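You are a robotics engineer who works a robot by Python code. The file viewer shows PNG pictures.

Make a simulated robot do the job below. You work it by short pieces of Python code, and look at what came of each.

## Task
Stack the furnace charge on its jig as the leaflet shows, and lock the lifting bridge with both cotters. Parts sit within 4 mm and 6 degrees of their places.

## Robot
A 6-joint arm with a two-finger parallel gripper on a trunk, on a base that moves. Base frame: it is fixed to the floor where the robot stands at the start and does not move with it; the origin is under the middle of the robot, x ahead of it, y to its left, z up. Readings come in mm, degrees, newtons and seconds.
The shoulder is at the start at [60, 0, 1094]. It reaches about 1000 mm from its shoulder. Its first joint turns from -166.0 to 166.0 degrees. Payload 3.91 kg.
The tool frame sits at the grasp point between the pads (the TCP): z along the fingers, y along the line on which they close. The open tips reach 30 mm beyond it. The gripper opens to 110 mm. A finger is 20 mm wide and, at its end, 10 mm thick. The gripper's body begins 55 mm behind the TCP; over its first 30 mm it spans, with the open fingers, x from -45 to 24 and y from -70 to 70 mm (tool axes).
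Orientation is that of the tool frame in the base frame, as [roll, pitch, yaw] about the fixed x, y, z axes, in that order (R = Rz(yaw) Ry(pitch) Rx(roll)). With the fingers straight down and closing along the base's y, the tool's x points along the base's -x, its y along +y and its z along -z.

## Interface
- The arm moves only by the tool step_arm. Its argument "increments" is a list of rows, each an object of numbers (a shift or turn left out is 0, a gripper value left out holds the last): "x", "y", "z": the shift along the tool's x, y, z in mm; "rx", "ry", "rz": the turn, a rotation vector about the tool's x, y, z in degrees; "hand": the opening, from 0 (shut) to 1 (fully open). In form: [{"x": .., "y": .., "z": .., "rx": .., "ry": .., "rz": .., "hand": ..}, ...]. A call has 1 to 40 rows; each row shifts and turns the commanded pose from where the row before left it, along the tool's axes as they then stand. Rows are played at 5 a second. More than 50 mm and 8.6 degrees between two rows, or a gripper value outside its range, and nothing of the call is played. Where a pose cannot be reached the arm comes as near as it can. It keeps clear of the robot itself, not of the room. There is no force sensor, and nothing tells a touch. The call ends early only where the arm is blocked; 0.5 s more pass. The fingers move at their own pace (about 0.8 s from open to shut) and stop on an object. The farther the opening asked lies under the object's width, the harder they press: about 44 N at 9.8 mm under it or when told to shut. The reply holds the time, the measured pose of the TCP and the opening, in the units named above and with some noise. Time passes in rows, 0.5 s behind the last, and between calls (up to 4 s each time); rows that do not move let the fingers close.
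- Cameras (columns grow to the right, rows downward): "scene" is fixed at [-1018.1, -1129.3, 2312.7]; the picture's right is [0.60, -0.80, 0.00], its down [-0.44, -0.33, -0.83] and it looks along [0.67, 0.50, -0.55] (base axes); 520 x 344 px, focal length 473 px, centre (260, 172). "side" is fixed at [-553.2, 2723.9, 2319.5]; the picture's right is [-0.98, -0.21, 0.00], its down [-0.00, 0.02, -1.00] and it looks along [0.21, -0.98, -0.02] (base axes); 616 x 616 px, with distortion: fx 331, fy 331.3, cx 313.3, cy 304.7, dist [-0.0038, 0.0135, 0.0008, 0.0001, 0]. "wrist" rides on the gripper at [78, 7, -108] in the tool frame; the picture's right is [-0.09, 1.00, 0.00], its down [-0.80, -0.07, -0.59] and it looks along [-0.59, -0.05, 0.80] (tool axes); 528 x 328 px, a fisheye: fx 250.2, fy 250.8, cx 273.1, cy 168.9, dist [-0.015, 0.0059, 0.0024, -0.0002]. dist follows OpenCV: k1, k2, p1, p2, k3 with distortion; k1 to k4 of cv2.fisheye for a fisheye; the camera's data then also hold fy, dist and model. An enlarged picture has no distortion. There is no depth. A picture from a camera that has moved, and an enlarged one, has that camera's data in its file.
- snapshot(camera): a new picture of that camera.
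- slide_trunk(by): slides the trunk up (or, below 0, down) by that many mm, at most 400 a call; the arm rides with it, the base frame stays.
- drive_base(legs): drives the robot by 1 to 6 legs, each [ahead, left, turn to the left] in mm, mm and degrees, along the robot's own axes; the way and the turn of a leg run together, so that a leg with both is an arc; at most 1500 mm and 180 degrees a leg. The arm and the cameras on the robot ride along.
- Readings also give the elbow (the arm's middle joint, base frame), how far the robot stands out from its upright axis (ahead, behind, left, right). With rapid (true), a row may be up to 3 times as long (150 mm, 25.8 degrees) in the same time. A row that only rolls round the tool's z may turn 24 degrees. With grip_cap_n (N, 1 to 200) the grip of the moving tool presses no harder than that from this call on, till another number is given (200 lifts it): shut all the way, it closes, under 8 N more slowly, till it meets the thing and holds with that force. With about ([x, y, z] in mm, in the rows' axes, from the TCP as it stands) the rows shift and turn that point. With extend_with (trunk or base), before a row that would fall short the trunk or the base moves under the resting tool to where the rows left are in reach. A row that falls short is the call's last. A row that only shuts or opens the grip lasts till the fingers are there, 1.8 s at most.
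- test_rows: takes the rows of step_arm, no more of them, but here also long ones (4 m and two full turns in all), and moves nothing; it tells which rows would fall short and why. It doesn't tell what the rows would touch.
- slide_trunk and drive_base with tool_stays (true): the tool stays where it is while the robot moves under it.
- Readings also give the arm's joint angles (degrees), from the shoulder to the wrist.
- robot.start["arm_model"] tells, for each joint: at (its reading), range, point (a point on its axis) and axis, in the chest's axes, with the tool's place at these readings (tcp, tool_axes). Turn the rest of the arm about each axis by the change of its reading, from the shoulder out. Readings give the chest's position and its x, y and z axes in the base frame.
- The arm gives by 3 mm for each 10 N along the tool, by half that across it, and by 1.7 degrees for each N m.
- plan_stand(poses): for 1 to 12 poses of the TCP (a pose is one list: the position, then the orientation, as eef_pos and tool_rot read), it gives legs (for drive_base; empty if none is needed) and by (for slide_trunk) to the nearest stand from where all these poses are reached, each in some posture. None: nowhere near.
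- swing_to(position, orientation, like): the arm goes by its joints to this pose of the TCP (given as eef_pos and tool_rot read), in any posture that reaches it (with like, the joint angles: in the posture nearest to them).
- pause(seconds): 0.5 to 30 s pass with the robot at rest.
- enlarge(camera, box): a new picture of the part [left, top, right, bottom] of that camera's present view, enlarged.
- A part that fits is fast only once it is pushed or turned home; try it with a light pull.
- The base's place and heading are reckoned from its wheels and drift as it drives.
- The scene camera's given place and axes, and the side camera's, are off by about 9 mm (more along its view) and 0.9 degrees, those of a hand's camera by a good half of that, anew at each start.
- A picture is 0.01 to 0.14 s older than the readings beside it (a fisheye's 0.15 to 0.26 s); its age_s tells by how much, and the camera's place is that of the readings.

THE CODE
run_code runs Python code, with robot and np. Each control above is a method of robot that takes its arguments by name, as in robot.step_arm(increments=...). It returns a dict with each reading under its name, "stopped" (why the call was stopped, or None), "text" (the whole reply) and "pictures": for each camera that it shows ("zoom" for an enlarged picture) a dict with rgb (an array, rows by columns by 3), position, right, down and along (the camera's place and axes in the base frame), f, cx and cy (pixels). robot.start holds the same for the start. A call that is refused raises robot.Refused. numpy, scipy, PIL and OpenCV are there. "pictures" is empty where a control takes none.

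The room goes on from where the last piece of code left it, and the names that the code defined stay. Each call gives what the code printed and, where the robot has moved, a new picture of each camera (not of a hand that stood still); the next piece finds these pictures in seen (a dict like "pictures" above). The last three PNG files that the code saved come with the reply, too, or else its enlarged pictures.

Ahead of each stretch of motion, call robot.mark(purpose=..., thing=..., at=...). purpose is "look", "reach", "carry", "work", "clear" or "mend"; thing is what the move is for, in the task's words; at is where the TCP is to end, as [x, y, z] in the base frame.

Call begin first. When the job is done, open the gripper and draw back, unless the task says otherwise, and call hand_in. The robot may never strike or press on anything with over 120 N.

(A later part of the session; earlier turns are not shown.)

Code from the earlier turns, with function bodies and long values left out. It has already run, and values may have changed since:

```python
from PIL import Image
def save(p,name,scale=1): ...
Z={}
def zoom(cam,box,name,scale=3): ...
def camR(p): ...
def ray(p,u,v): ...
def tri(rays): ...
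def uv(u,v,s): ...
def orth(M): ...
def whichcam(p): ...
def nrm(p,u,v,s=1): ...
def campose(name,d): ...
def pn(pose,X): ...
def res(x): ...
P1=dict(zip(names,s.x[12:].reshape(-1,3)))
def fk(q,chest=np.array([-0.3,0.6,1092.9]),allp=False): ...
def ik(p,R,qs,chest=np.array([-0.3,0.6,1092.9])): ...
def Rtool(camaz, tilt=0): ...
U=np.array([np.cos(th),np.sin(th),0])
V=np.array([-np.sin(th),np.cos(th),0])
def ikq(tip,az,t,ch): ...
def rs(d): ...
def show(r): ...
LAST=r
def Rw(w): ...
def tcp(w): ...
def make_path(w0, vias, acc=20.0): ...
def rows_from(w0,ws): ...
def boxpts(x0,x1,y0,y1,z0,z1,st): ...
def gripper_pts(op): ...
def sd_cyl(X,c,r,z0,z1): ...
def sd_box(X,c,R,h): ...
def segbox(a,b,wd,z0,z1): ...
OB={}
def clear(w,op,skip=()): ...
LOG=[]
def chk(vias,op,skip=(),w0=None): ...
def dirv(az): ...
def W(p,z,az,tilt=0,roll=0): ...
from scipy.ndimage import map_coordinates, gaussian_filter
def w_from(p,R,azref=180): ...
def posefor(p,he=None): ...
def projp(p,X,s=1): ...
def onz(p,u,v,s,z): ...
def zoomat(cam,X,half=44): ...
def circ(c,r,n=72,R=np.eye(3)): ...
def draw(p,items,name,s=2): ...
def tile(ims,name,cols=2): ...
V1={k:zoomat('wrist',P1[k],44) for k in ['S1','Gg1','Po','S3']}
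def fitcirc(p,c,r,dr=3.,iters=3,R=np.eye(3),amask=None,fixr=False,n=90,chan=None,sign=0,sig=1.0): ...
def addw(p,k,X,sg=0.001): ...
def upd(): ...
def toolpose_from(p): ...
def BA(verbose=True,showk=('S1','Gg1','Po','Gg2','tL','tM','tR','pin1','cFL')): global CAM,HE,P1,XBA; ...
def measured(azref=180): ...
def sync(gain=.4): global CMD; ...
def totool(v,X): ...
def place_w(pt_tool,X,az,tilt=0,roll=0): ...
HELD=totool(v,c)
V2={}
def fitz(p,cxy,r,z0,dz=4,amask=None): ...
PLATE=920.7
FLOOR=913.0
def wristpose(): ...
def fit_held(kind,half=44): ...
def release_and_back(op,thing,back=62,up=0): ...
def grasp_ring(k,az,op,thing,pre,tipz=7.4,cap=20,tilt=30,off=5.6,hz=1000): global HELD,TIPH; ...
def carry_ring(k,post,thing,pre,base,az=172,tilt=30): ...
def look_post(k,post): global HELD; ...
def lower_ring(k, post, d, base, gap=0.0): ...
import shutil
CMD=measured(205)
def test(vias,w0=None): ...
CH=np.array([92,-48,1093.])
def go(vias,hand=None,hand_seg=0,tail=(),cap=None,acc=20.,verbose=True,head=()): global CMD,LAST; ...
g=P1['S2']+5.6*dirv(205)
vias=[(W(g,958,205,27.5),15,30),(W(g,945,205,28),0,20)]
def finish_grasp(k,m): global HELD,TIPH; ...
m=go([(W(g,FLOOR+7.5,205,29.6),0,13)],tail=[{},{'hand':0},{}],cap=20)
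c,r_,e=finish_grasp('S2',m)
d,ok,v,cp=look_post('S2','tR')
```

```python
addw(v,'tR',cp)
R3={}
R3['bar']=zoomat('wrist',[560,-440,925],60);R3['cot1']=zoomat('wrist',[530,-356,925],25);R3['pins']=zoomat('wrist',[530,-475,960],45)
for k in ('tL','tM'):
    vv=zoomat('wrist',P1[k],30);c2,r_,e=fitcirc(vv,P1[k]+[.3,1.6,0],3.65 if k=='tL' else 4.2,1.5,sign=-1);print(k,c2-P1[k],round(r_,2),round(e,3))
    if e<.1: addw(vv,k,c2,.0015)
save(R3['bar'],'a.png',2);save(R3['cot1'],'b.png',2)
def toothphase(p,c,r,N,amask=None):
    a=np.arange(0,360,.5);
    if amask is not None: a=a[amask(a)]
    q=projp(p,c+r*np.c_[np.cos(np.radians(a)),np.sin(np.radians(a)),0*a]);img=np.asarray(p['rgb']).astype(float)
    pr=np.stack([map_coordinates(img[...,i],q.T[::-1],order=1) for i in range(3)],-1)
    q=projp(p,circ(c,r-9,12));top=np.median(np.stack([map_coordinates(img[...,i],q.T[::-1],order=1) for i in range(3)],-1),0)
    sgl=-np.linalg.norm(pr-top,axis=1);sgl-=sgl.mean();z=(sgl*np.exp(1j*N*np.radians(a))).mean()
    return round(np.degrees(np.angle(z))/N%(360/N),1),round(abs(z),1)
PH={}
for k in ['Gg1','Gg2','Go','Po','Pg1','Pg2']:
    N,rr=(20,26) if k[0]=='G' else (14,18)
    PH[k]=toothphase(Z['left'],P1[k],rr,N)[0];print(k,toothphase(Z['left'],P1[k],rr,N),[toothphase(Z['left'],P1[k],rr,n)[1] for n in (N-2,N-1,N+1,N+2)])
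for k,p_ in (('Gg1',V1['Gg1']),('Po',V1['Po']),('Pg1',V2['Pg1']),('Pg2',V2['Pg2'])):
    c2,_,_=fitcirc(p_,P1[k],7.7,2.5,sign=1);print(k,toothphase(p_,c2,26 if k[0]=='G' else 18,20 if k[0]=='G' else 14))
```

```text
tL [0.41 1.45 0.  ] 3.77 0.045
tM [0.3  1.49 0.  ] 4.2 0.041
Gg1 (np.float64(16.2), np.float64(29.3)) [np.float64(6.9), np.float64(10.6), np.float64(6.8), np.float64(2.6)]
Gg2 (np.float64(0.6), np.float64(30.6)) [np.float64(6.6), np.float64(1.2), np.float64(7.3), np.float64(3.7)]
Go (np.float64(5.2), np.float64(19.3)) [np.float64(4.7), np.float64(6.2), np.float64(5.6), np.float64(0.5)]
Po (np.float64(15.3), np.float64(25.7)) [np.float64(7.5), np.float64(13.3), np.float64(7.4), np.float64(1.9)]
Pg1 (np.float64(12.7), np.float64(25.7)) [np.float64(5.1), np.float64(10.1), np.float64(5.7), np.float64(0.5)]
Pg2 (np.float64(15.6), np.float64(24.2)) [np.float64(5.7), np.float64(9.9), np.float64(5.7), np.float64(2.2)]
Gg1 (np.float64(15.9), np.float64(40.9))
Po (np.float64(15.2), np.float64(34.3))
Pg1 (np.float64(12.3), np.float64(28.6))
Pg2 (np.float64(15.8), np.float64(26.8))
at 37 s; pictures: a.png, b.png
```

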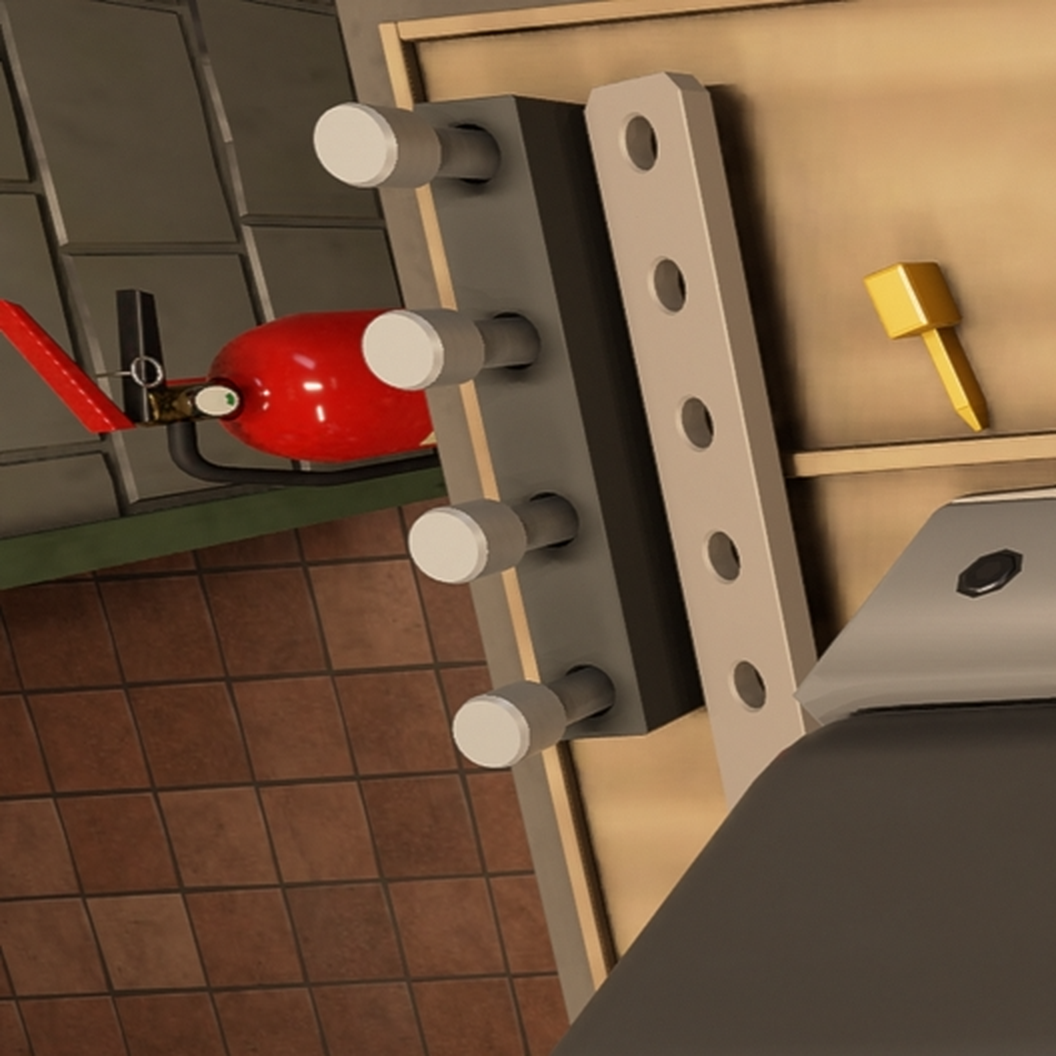

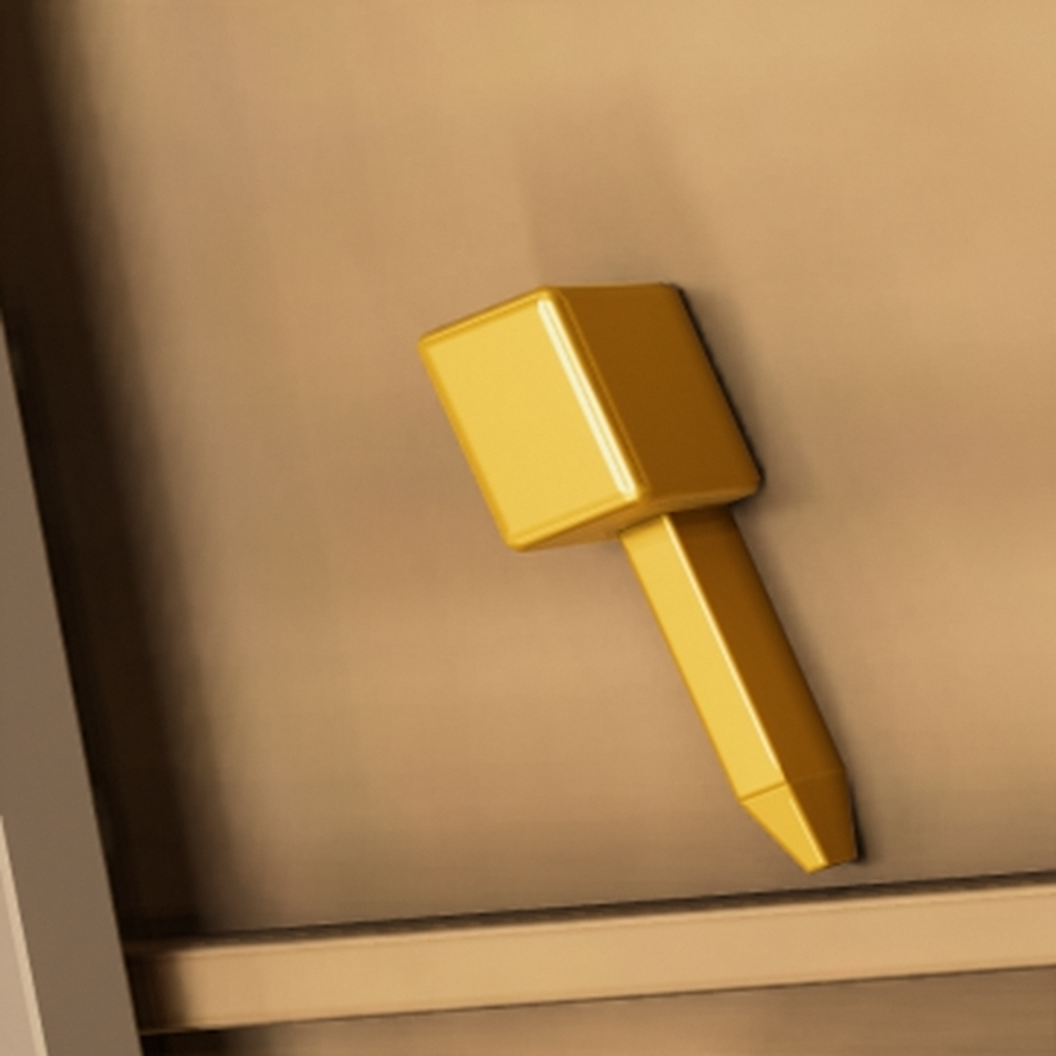

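```python
lower_ring('S2','tR',d,PLATE)
BA(showk=('tL','tM','tR','Gg2','Go','pin1'))
vv=R3['bar']
tb=onz(Z['left'],937,77,3,917);tb2=onz(Z['left'],1265,252,3,917);print(tb,tb2,(tb-P1['Gg2'])@U,(tb2-P1['Gg2'])@U)
OB['rim2']=segbox(tb,tb-230*V,5.6,910,917.5)
wb=CMD.copy();wb[:3]-=80*Rw(CMD)[:,2]
for az in (297.6,315.6,333.6):
    g=P1['Gg2']+3.5*dirv(az)
    vias=[(W(P1['tL']+35*U+30*V,1045,215,22),120,44),(W(g,990,az,30),45,44),(W(g,FLOOR+30,az,30),0,30),(W(g,FLOOR+7.8,az,30),0,14)]
    chk(vias,70,('Gg2',),wb);print(az,test([(wb,0,36)]+vias),ikq([*g[:2],921],az,30,CH)[0])
```

```text
dz -116.06721370871855 -116.16559786470293
7 rows; t 39.3 cmd [ 549.73 -145.42  928.53  172.     29.6     0.  ] err [-1.83  0.84  1.37 -0.15  0.11 -0.23] grip 26.9 q [5.1, 48.3, 0.0, 84.4, 1.7, 76.8, 2.4] chest z 1093.5
cost 15.7 240 HE [-1.23 -0.97 -6.15  0.22 -0.15  0.32] sd [0.45 0.24 0.62 0.12 0.07 0.07] [ 0.67 -0.32 -1.43]
view noise [[0.7, 0.1, 0.1], [-0.4, -0.5, -0.2], [0.4, 0.2, 0.2], [-0.5, 0.9, -0.1], [-0.1, -0.5, -0.0]]
Gg2 [862.65 294.22 928.54] [0.82 0.77 0.84]
Go [823.93 195.45 928.52] [0.79 0.71 0.83]
tL [ 576.82   22.99 1026.67] [0.39 0.47 0.78]
tM [565.39 -60.52 992.99] [0.43 0.49 0.85]
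tR [ 553.97 -144.01 1026.65] [0.5  0.59 0.79]
pin1 [ 614.31 -485.12  962.06] [1.37 1.23 1.24]
[913.14 350.9  917.  ] [888.52 199.62 917.  ] 42.21564409636802 38.62233860125366
min clearance (np.float64(2.9), 'rim2') rows 21
297.6 would fall short: row 22 (row 22: joint 3 at its end (1 is at the shoulder); short by 24.0 mm and 2.0 degrees; no clear posture reaches the last pose from here; it does with the base 100.0 mm ahead and 0.0 to the left; it does with the tool turned by [12.0, -23.0, 15.0] degrees about the base axes; with extend_with the robot looks for a place from which the rows are in reach) [-38.14  89.14   0.     2.   -29.6   93.89 -80.29]
min clearance (np.float64(5.8), 'tL') rows 24
315.6 every row is in reach [-38.13  78.3    0.    25.99 -31.09  73.94 -89.15]
min clearance (np.float64(5.9), 'tL') rows 26
333.6 every row is in reach [ -37.29   72.13    0.     39.64  -31.87   58.2  -101.6 ]
at 39 s; pictures: scene, wrist, side, c.png
```

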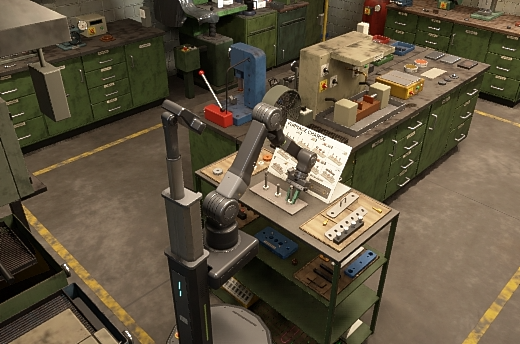

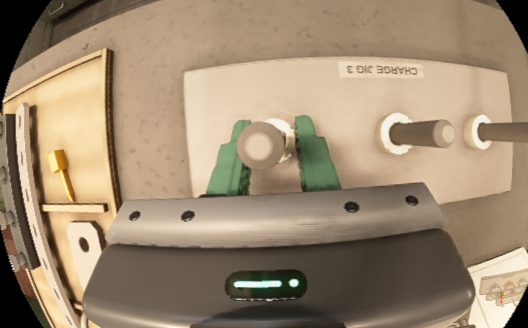

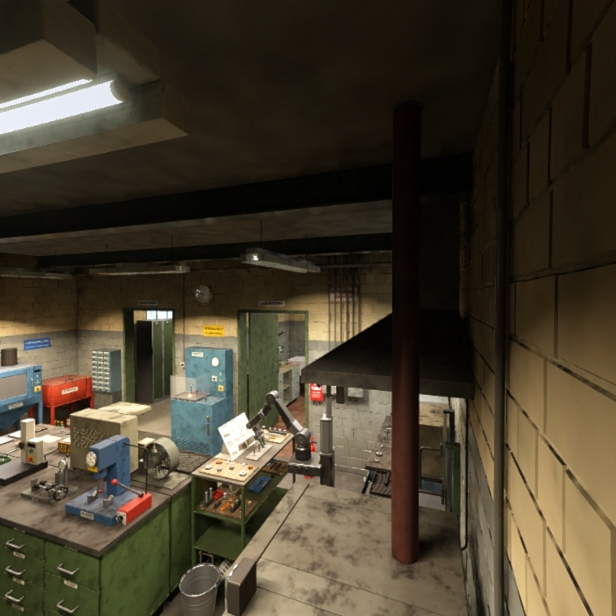

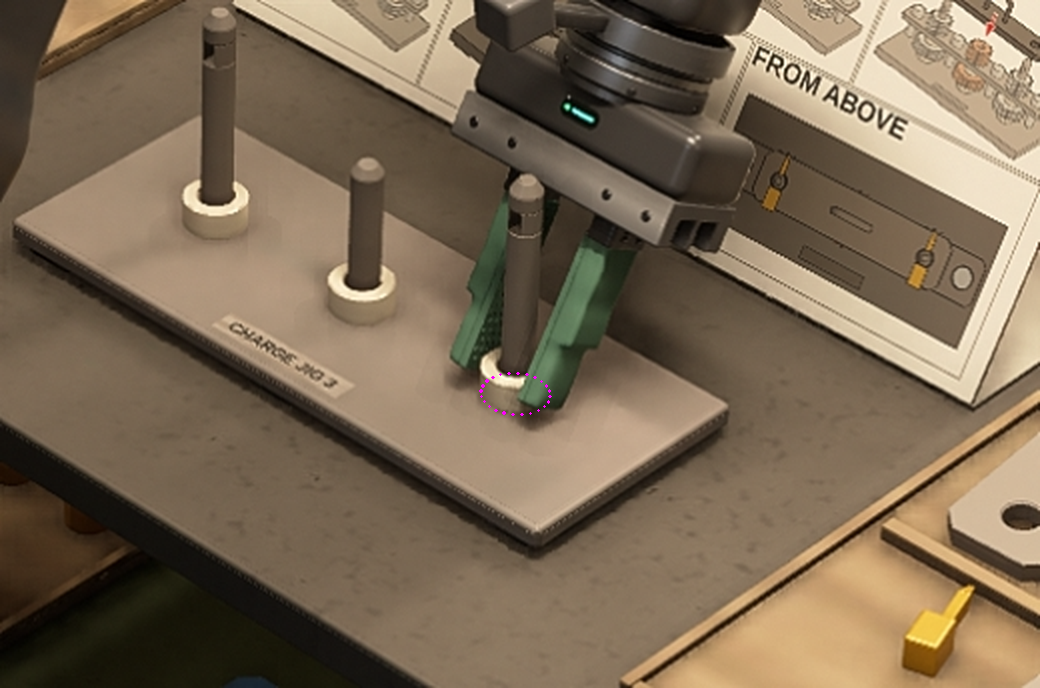

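```python
def grasp_ring(k,az,op,thing,pre,tipz=7.6,cap=20,tilt=30,off=5.6,hz=995,htilt=None,hand_seg=0,minc=2.5):
    sync(.6);g=P1[k]+off*dirv(az)
    vias=list(pre)+[(W(g,hz,az,htilt or tilt),45,44),(W(g,FLOOR+tipz+22,az,tilt),0,30),(W(g,FLOOR+tipz,az,tilt),0,14)]
    assert chk(vias,op,(k,))>minc
    robot.mark(purpose='reach',thing=thing,at=tcp(vias[-1][0])[0].round().tolist())
    m=go(vias,hand=op if abs(op-LAST['grip_width'])>3 else None,hand_seg=hand_seg,tail=[{},{'hand':0},{}],cap=cap)
    return finish_grasp(k,m)
release_and_back(40,'third spacer',back=80,up=15)
c,r_,e=grasp_ring('Gg2',315.6,70,'far grey gear',[(W(P1['tL']+35*U+30*V,1062,215,22),120,44)],off=3.5,cap=30,hz=990)
assert 52<LAST['grip_width']<57 and e<.1
carry_ring('Gg2','tL','grey gear onto the left post',[(W(CMD,1000,CMD[3],30),55,44),(W(P1['tL']+3.5*dirv(271),1072,271.1,30),24,44)],PLATE+13,az=271.1)
d,ok,v,cp=look_post('Gg2','tL');print(ok)
```

```text
6 rows; t 41.2 cmd [ 588.33 -150.8  1013.48  171.96   29.63   -0.07] err [-0.36  0.55 -0.19 -0.13 -0.02 -0.09] grip 39.9 q [5.5, 44.5, 0.0, 73.7, 1.5, 91.3, 2.5] chest z 1093.5
min clearance (np.float64(8.3), 'rim2') rows 24
27 rows; t 49.0 cmd [865.16 291.77 920.6  315.6   30.     0.  ] err [-0.69 -0.57 -1.06  0.21  0.09 -0.62] grip 54.0 q [-38.1, 78.4, 0.0, 25.9, -31.0, 74.3, -89.1] chest z 1093.5
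held [ 3.64  0.01 20.08] moved [-0.82 -1.46  0.  ] 7.7 0.006
min clearance (np.float64(21.3), 'rim2') rows 14
15 rows; t 52.3 cmd [ 576.86   21.19 1042.76  271.1    30.      0.  ] err [-2.24 -1.98 -1.4  -0.06 -0.27 -0.13] grip 54.0 q [-31.0, 32.0, 0.0, 96.2, -27.2, 70.0, -46.4] chest z 1093.6
ring r 7.7 0.019 slip [-0.05 -0.   -0.03] post-map [-1.08 -1.27  0.  ] 0.05 offset [  1.71   0.62 -24.61]
True
at 52 s; pictures: scene, wrist, side, a.png, b.png
```

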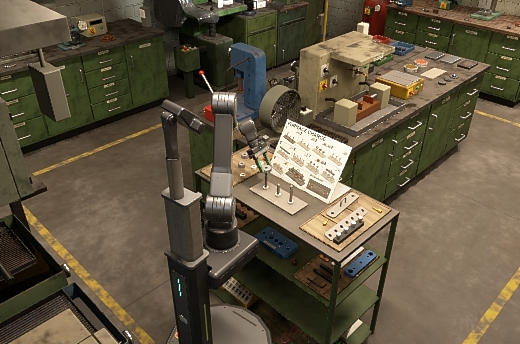

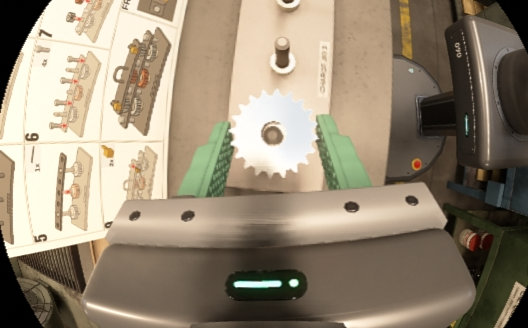

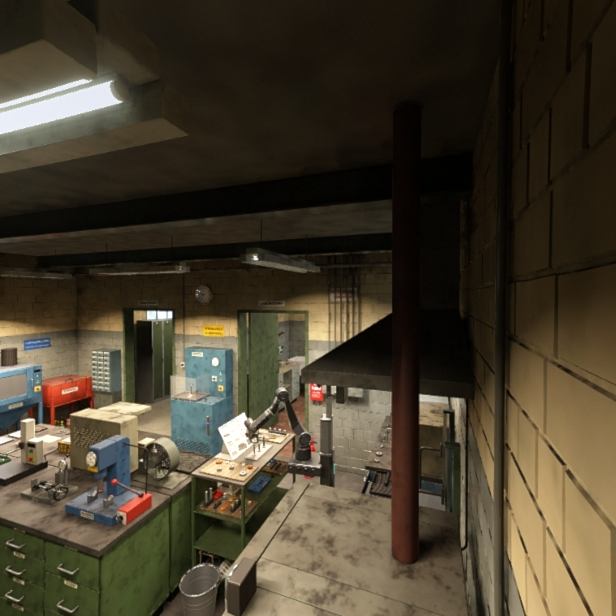

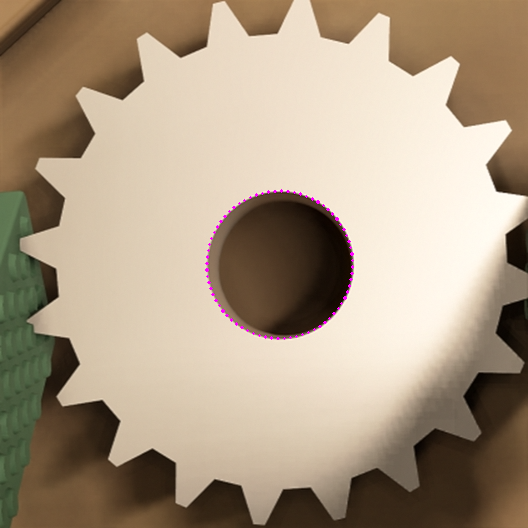

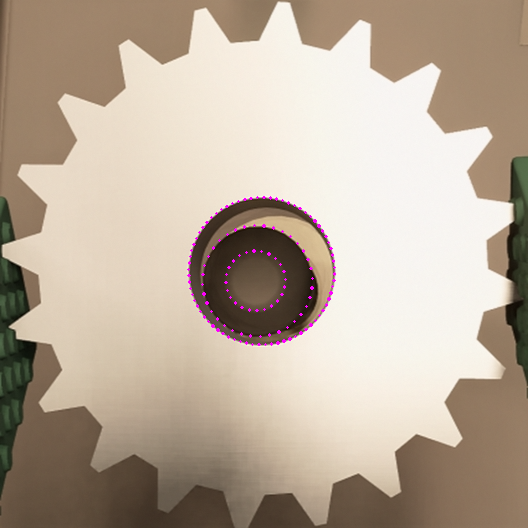

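```python
L1=robot.enlarge(camera='wrist',box=[85,15,195,145])['pictures']['zoom'];Image.fromarray(np.rot90(L1['rgb'],-1)).resize((1056,1056),Image.LANCZOS).save('a.png')
L2=robot.enlarge(camera='wrist',box=[25,40,125,150])['pictures']['zoom'];Image.fromarray(np.rot90(L2['rgb'],-1)).resize((1056,1056),Image.LANCZOS).save('b.png')
L3=robot.enlarge(camera='wrist',box=[100,135,170,205])['pictures']['zoom'];Image.fromarray(np.rot90(L3['rgb'],-1)).resize((1056,1056),Image.LANCZOS).save('c.png')
addw(v,'tL',cp,.002)
vv=zoomat('wrist',P1['tM'],30);c2,r_,e=fitcirc(vv,P1['tM']+[-1,-1.3,0],4.2,1.5,sign=-1);print(c2-P1['tM'],r_,e)
if e<.1: addw(vv,'tM',c2,.0015)
```

```text
[-1.19 -1.06  0.  ] 4.186921643901704 0.033941420262766225
at 52 s; pictures: a.png, b.png, c.png
```

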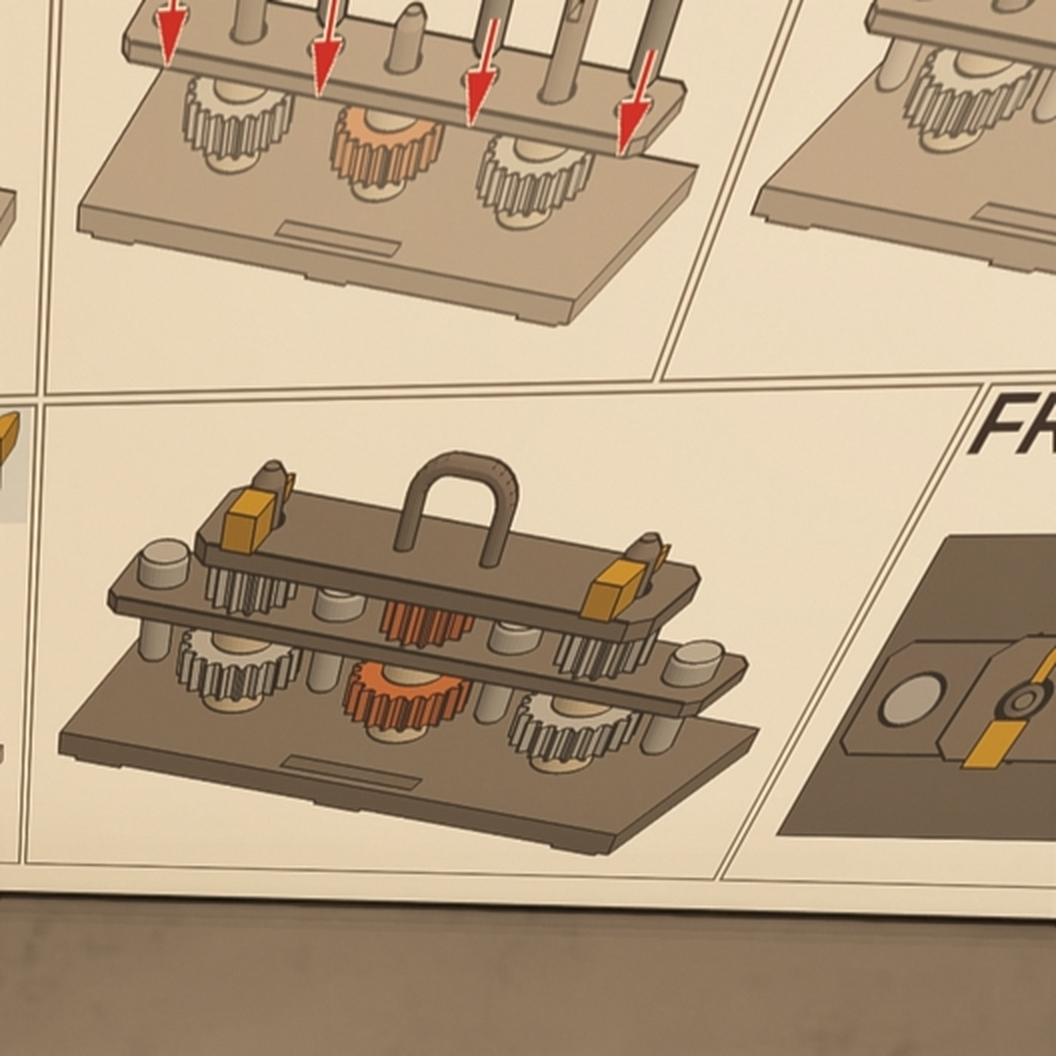

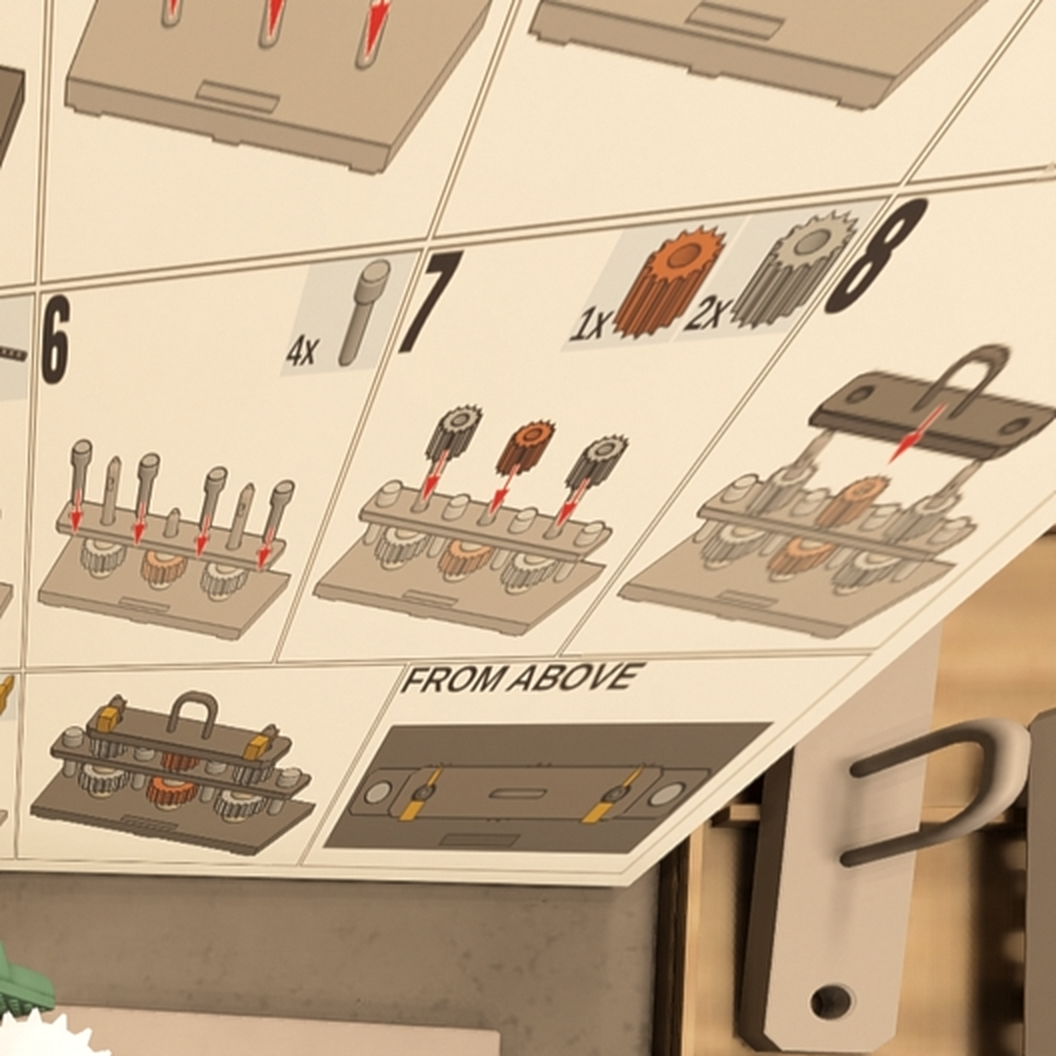

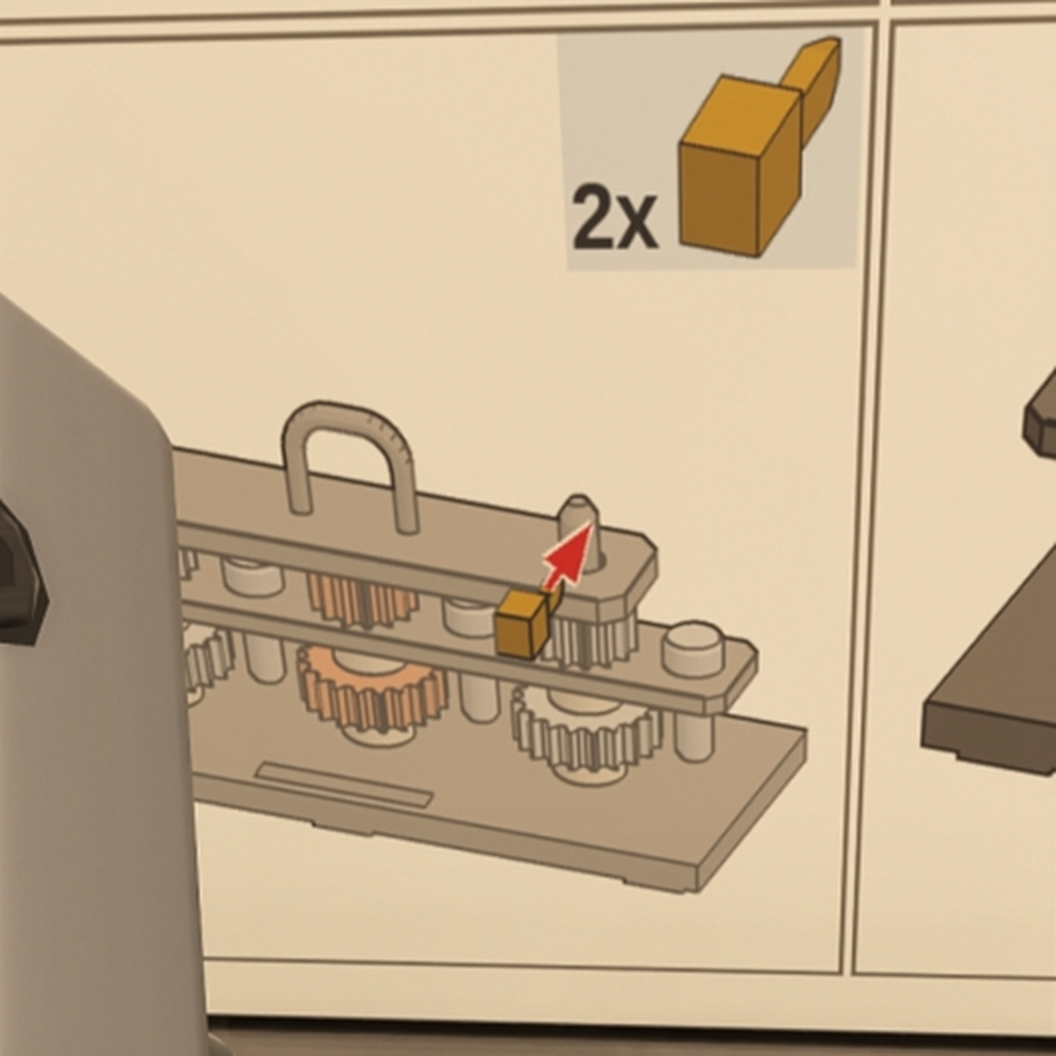

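```python
lower_ring('Gg2','tL',d,PLATE+13);shutil.copy('c.png','c0.png')
release_and_back(70,'grey gear',back=62)
c,r_,e=grasp_ring('Go',266.2,70,'orange gear',[(W(P1['tL']+110*V+90*U,1000,269,30),70,44)],off=3.5,cap=30,hz=985)
assert 52<LAST['grip_width']<57 and e<.1
carry_ring('Go','tM','orange gear onto the middle post',[(W(CMD,990,CMD[3],30),45,44),(W(P1['tL']+110*V+40*U,1062,235,27),80,44),(W(P1['tM']+3.5*dirv(181),1066,181.1,30),34,44)],PLATE+13,az=181.1)
d,ok,v,cp=look_post('Go','tM');print(ok)
tile([Image.open('a.png'),Image.open('b.png')],'b.png');shutil.copy('c0.png','c.png')
```

```text
dz -102.08569410127598 -101.82009556911157
7 rows; t 54.0 cmd [578.58  21.81 940.8  271.1   30.     0.  ] err [-1.1  -1.88 -0.96  0.    0.03 -0.11] grip 54.0 q [-30.6, 42.9, 0.0, 100.3, -31.2, 57.0, -38.4] chest z 1093.8
5 rows; t 56.0 cmd [577.68  52.25 994.21 271.1   30.01  -0.03] err [ 0.07 -1.1  -1.2   0.14  0.1  -0.1 ] grip 69.9 q [-34.3, 38.3, 0.0, 95.6, -27.2, 66.2, -41.2] chest z 1093.6
min clearance (np.float64(10.0), 'S6') rows 12
15 rows; t 60.6 cmd [823.69 191.96 920.6  266.2   30.     0.  ] err [-0.71  0.22  0.55  0.04 -0.04  0.06] grip 53.5 q [-32.3, 79.7, 0.0, 21.3, -24.1, 96.9, -53.0] chest z 1093.7
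held [ 1.75  0.02 21.73] moved [-1.77 -0.02  0.  ] 7.67 0.016
min clearance (np.float64(20.3), 'S6') rows 17
18 rows; t 65.2 cmd [ 562.77  -60.58 1011.46  181.1    30.      0.  ] err [-0.78  2.24 -2.31 -0.1   0.05 -0.12] grip 53.5 q [-6.3, 41.1, 0.0, 80.9, 2.7, 87.7, 4.6] chest z 1094.5
ring r 7.68 0.006 slip [-0.04  0.02 -0.03] post-map [ 0.76 -0.07  0.  ] 0.052 offset [  1.08  -2.38 -24.01]
True
at 65 s; pictures: scene, wrist, side, a.png, b.png, c.png
```

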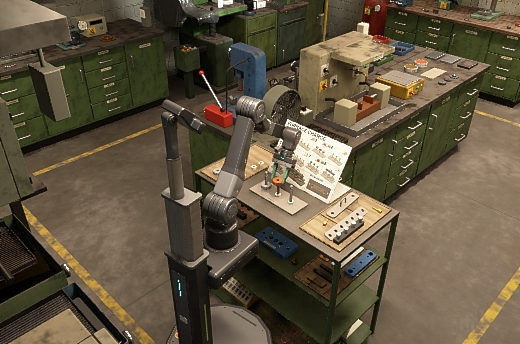

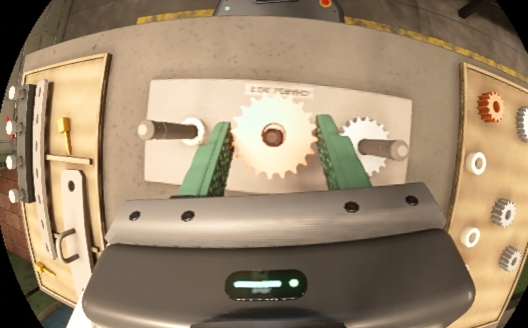

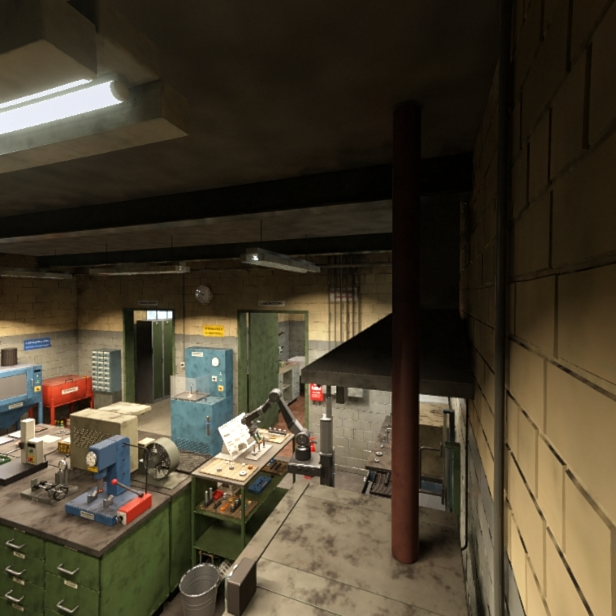

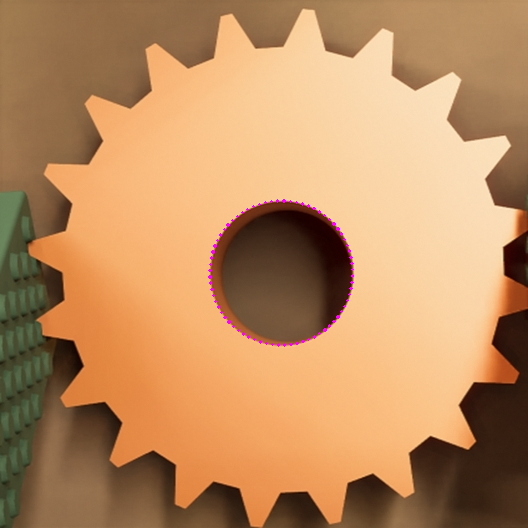

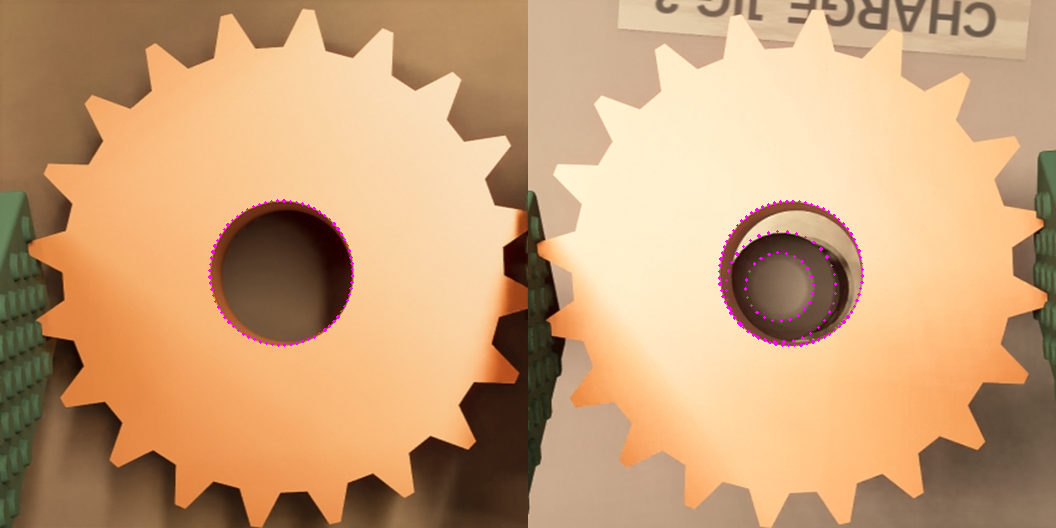

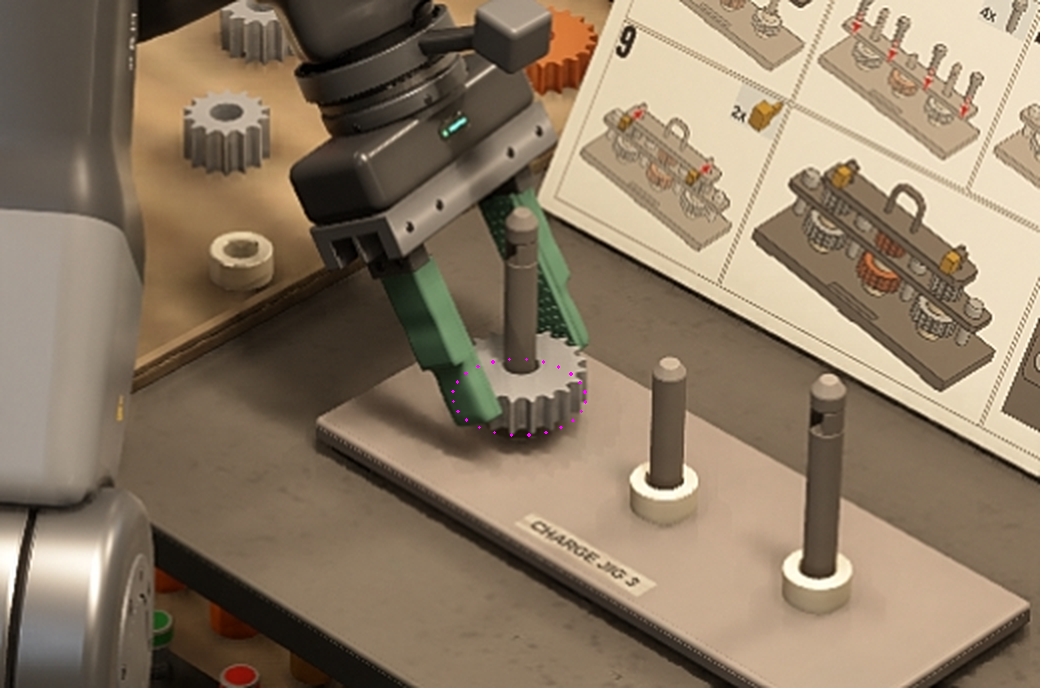

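```python
addw(v,'tM',cp,.002)
lower_ring('Go','tM',d,PLATE+13);shutil.copy('c.png','c0.png')
release_and_back(70,'orange gear',back=75,up=22)
c,r_,e=grasp_ring('Gg1',187,70,'second grey gear',[(W(P1['tL']+42*U-30*V,1052,182,30),40,44),(W(P1['tL']+20*U+90*V,1052,184,30),70,44)],off=3.5,cap=30,hz=990)
assert 52<LAST['grip_width']<57 and e<.1
carry_ring('Gg1','tR','second grey gear onto the right post',[(W(CMD,995,CMD[3],30),45,44),(W(P1['tL']+100*V,1066,184,30),80,44),(W(P1['tR']+3.5*dirv(181),1066,181.1,30),22,44)],PLATE+13,az=181.1)
d,ok,v,cp=look_post('Gg1','tR');print(ok)
tile([Image.open('a.png'),Image.open('b.png')],'b.png');shutil.copy('c0.png','c.png')
```

```text
dz -67.79990356072994 -68.45757728552985
6 rows; t 66.7 cmd [563.84 -62.96 943.33 181.1   30.     0.  ] err [-0.25  1.72  0.39 -0.08  0.18 -0.05] grip 53.5 q [-6.0, 47.6, 0.0, 82.6, 2.6, 79.8, 4.0] chest z 1094.6
6 rows; t 68.8 cmd [ 601.32  -61.76 1030.36  181.08   30.05   -0.02] err [ 0.22  0.72 -0.06  0.16 -0.22 -0.39] grip 69.5 q [-5.5, 43.6, 0.0, 72.3, 2.5, 93.6, 4.1] chest z 1094.5
min clearance (np.float64(21.3), 'rim1') rows 14
17 rows; t 74.5 cmd [544.19 322.78 920.6  187.    30.     0.  ] err [-2.35  0.12 -1.4   0.07 -0.06  0.22] grip 53.6 q [-43.0, 59.8, 0.0, 58.0, 16.9, 87.3, 31.3] chest z 1093.2
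held [-0.21 -0.07 18.98] moved [-0.22  0.41  0.  ] 7.75 0.018
min clearance (np.float64(23.3), 'tR') rows 16
17 rows; t 78.7 cmd [ 548.28 -144.05 1043.71  181.1    30.      0.  ] err [ 0.65  1.01 -0.96  0.02  0.12 -0.2 ] grip 53.6 q [3.0, 38.0, 0.0, 80.9, -1.9, 91.1, -3.5] chest z 1092.9
ring r 7.76 0.003 slip [-0.05  0.02 -0.03] post-map [-0.55 -0.26  0.  ] 0.054 offset [ -0.96  -0.99 -25.44]
True
at 79 s; pictures: scene, wrist, side, a.png, b.png, c.png
```

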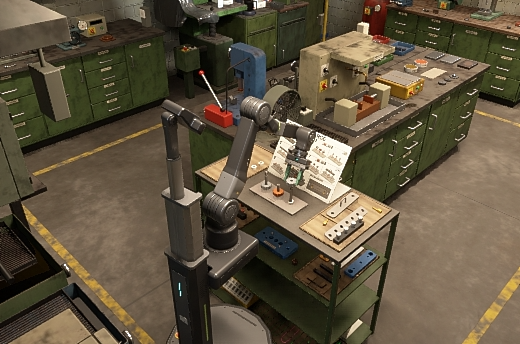

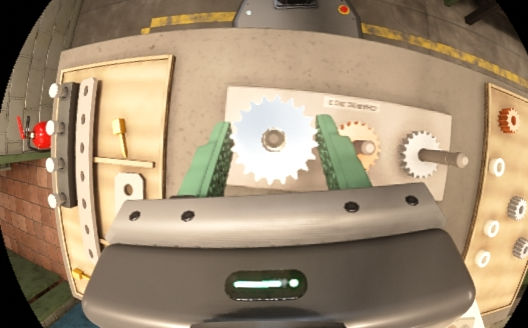

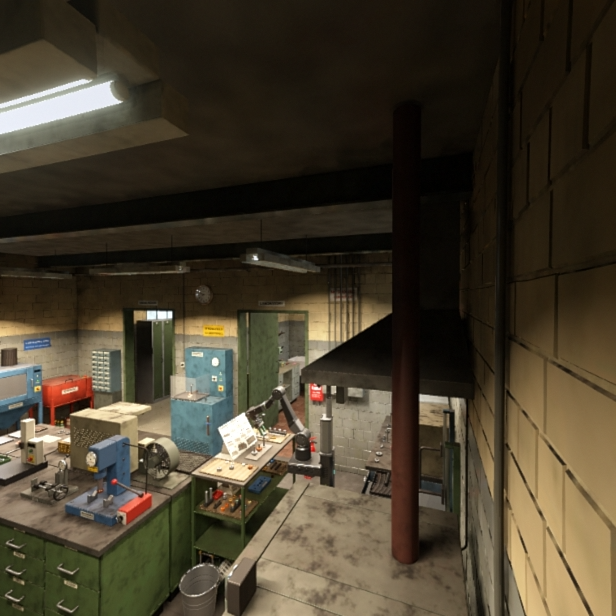

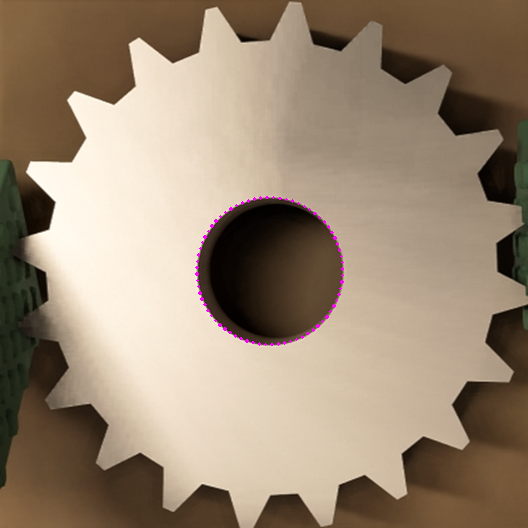

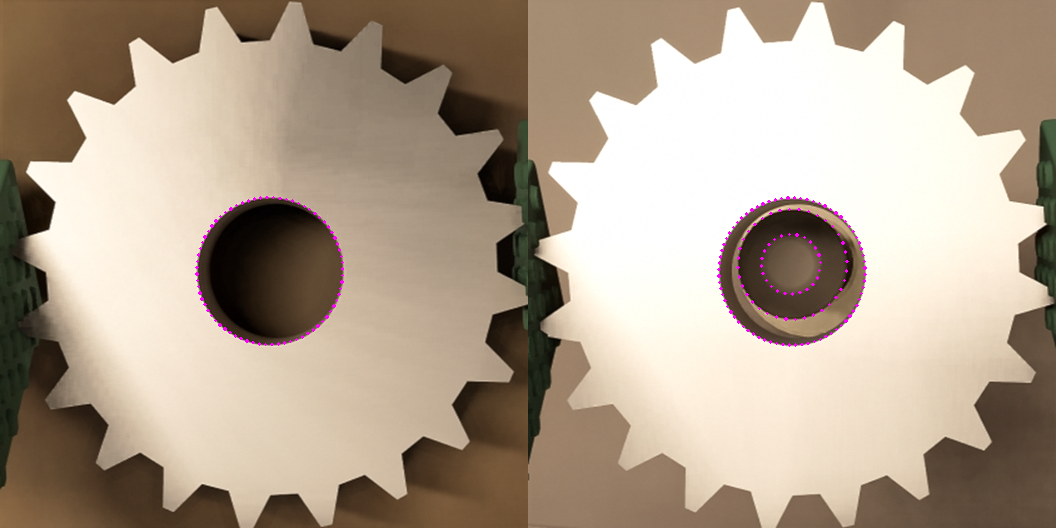

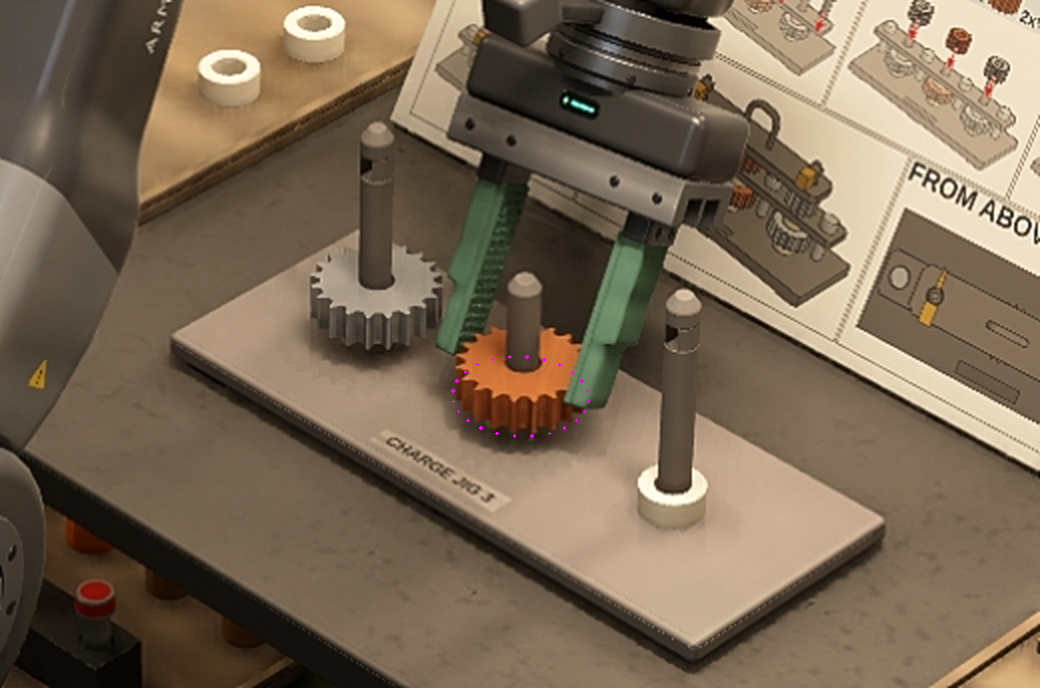

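```python
addw(v,'tR',cp,.002)
R3['bar2']=zoomat('wrist',[600,-440,925],75);R3['bar2b']=zoomat('wrist',[660,-450,925],35);R3['cot2']=zoomat('wrist',[762,-505,925],18)
lower_ring('Gg1','tR',d,PLATE+13);shutil.copy('c.png','c0.png')
release_and_back(70,'second grey gear',back=75,up=22)
c,r_,e=grasp_ring('S3',256,40,'fourth spacer',[(W(P1['tL']+30*U+20*V,1066,215,30),100,44)],cap=20,hz=985)
assert 25<LAST['grip_width']<29 and e<.1
carry_ring('S3','tL','fourth spacer onto the left post',[(W(CMD,1010,CMD[3],30),55,44),(W(P1['tL']+5.6*dirv(256),1068,256,30),22,44)],PLATE+29,az=256)
d,ok,v,cp=look_post('S3','tL');print(ok)
tile([Image.open('a.png'),Image.open('b.png')],'b.png');shutil.copy('c0.png','c.png')
```

```text
dz -102.8903997668865 -103.3327346057772
7 rows; t 80.4 cmd [ 547.32 -145.04  940.6   181.1    30.      0.  ] err [ 0.18 -0.42  0.5  -0.11 -0.01  0.13] grip 53.6 q [3.1, 47.2, 0.0, 85.0, -2.2, 77.6, -3.0] chest z 1093.0
6 rows; t 82.3 cmd [ 584.87 -144.42 1027.71  181.07   30.      0.04] err [-0.58 -0.38 -0.5  -0.16 -0.03  0.12] grip 69.3 q [2.8, 43.0, 0.0, 74.9, -2.0, 92.0, -3.2] chest z 1092.9
min clearance (np.float64(8.6), 'rim3') rows 15
18 rows; t 87.6 cmd [600.51 188.35 920.6  256.    30.     0.  ] err [-0.3   0.64 -0.28 -0.01  0.12  0.13] grip 27.2 q [-42.5, 55.9, 0.0, 73.1, -16.5, 77.1, -25.9] chest z 1094.0
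held [-0.03 -0.06 22.97] moved [-0.95 -0.75  0.  ] 13.88 0.022
min clearance (np.float64(14.5), 'tL') rows 10
11 rows; t 90.0 cmd [ 575.9    19.57 1044.1   256.     30.      0.  ] err [-1.37  0.58 -0.03  0.    0.09  0.09] grip 27.2 q [-29.3, 34.5, 0.0, 90.5, -22.0, 77.4, -37.5] chest z 1093.2
ring r 14.61 0.116 slip [0.04 1.33 0.02] post-map [-1.35  0.6   0.  ] 0.047 offset [  2.53  -1.22 -22.29]
False
at 90 s; pictures: scene, wrist, side, a.png, b.png, c.png
```

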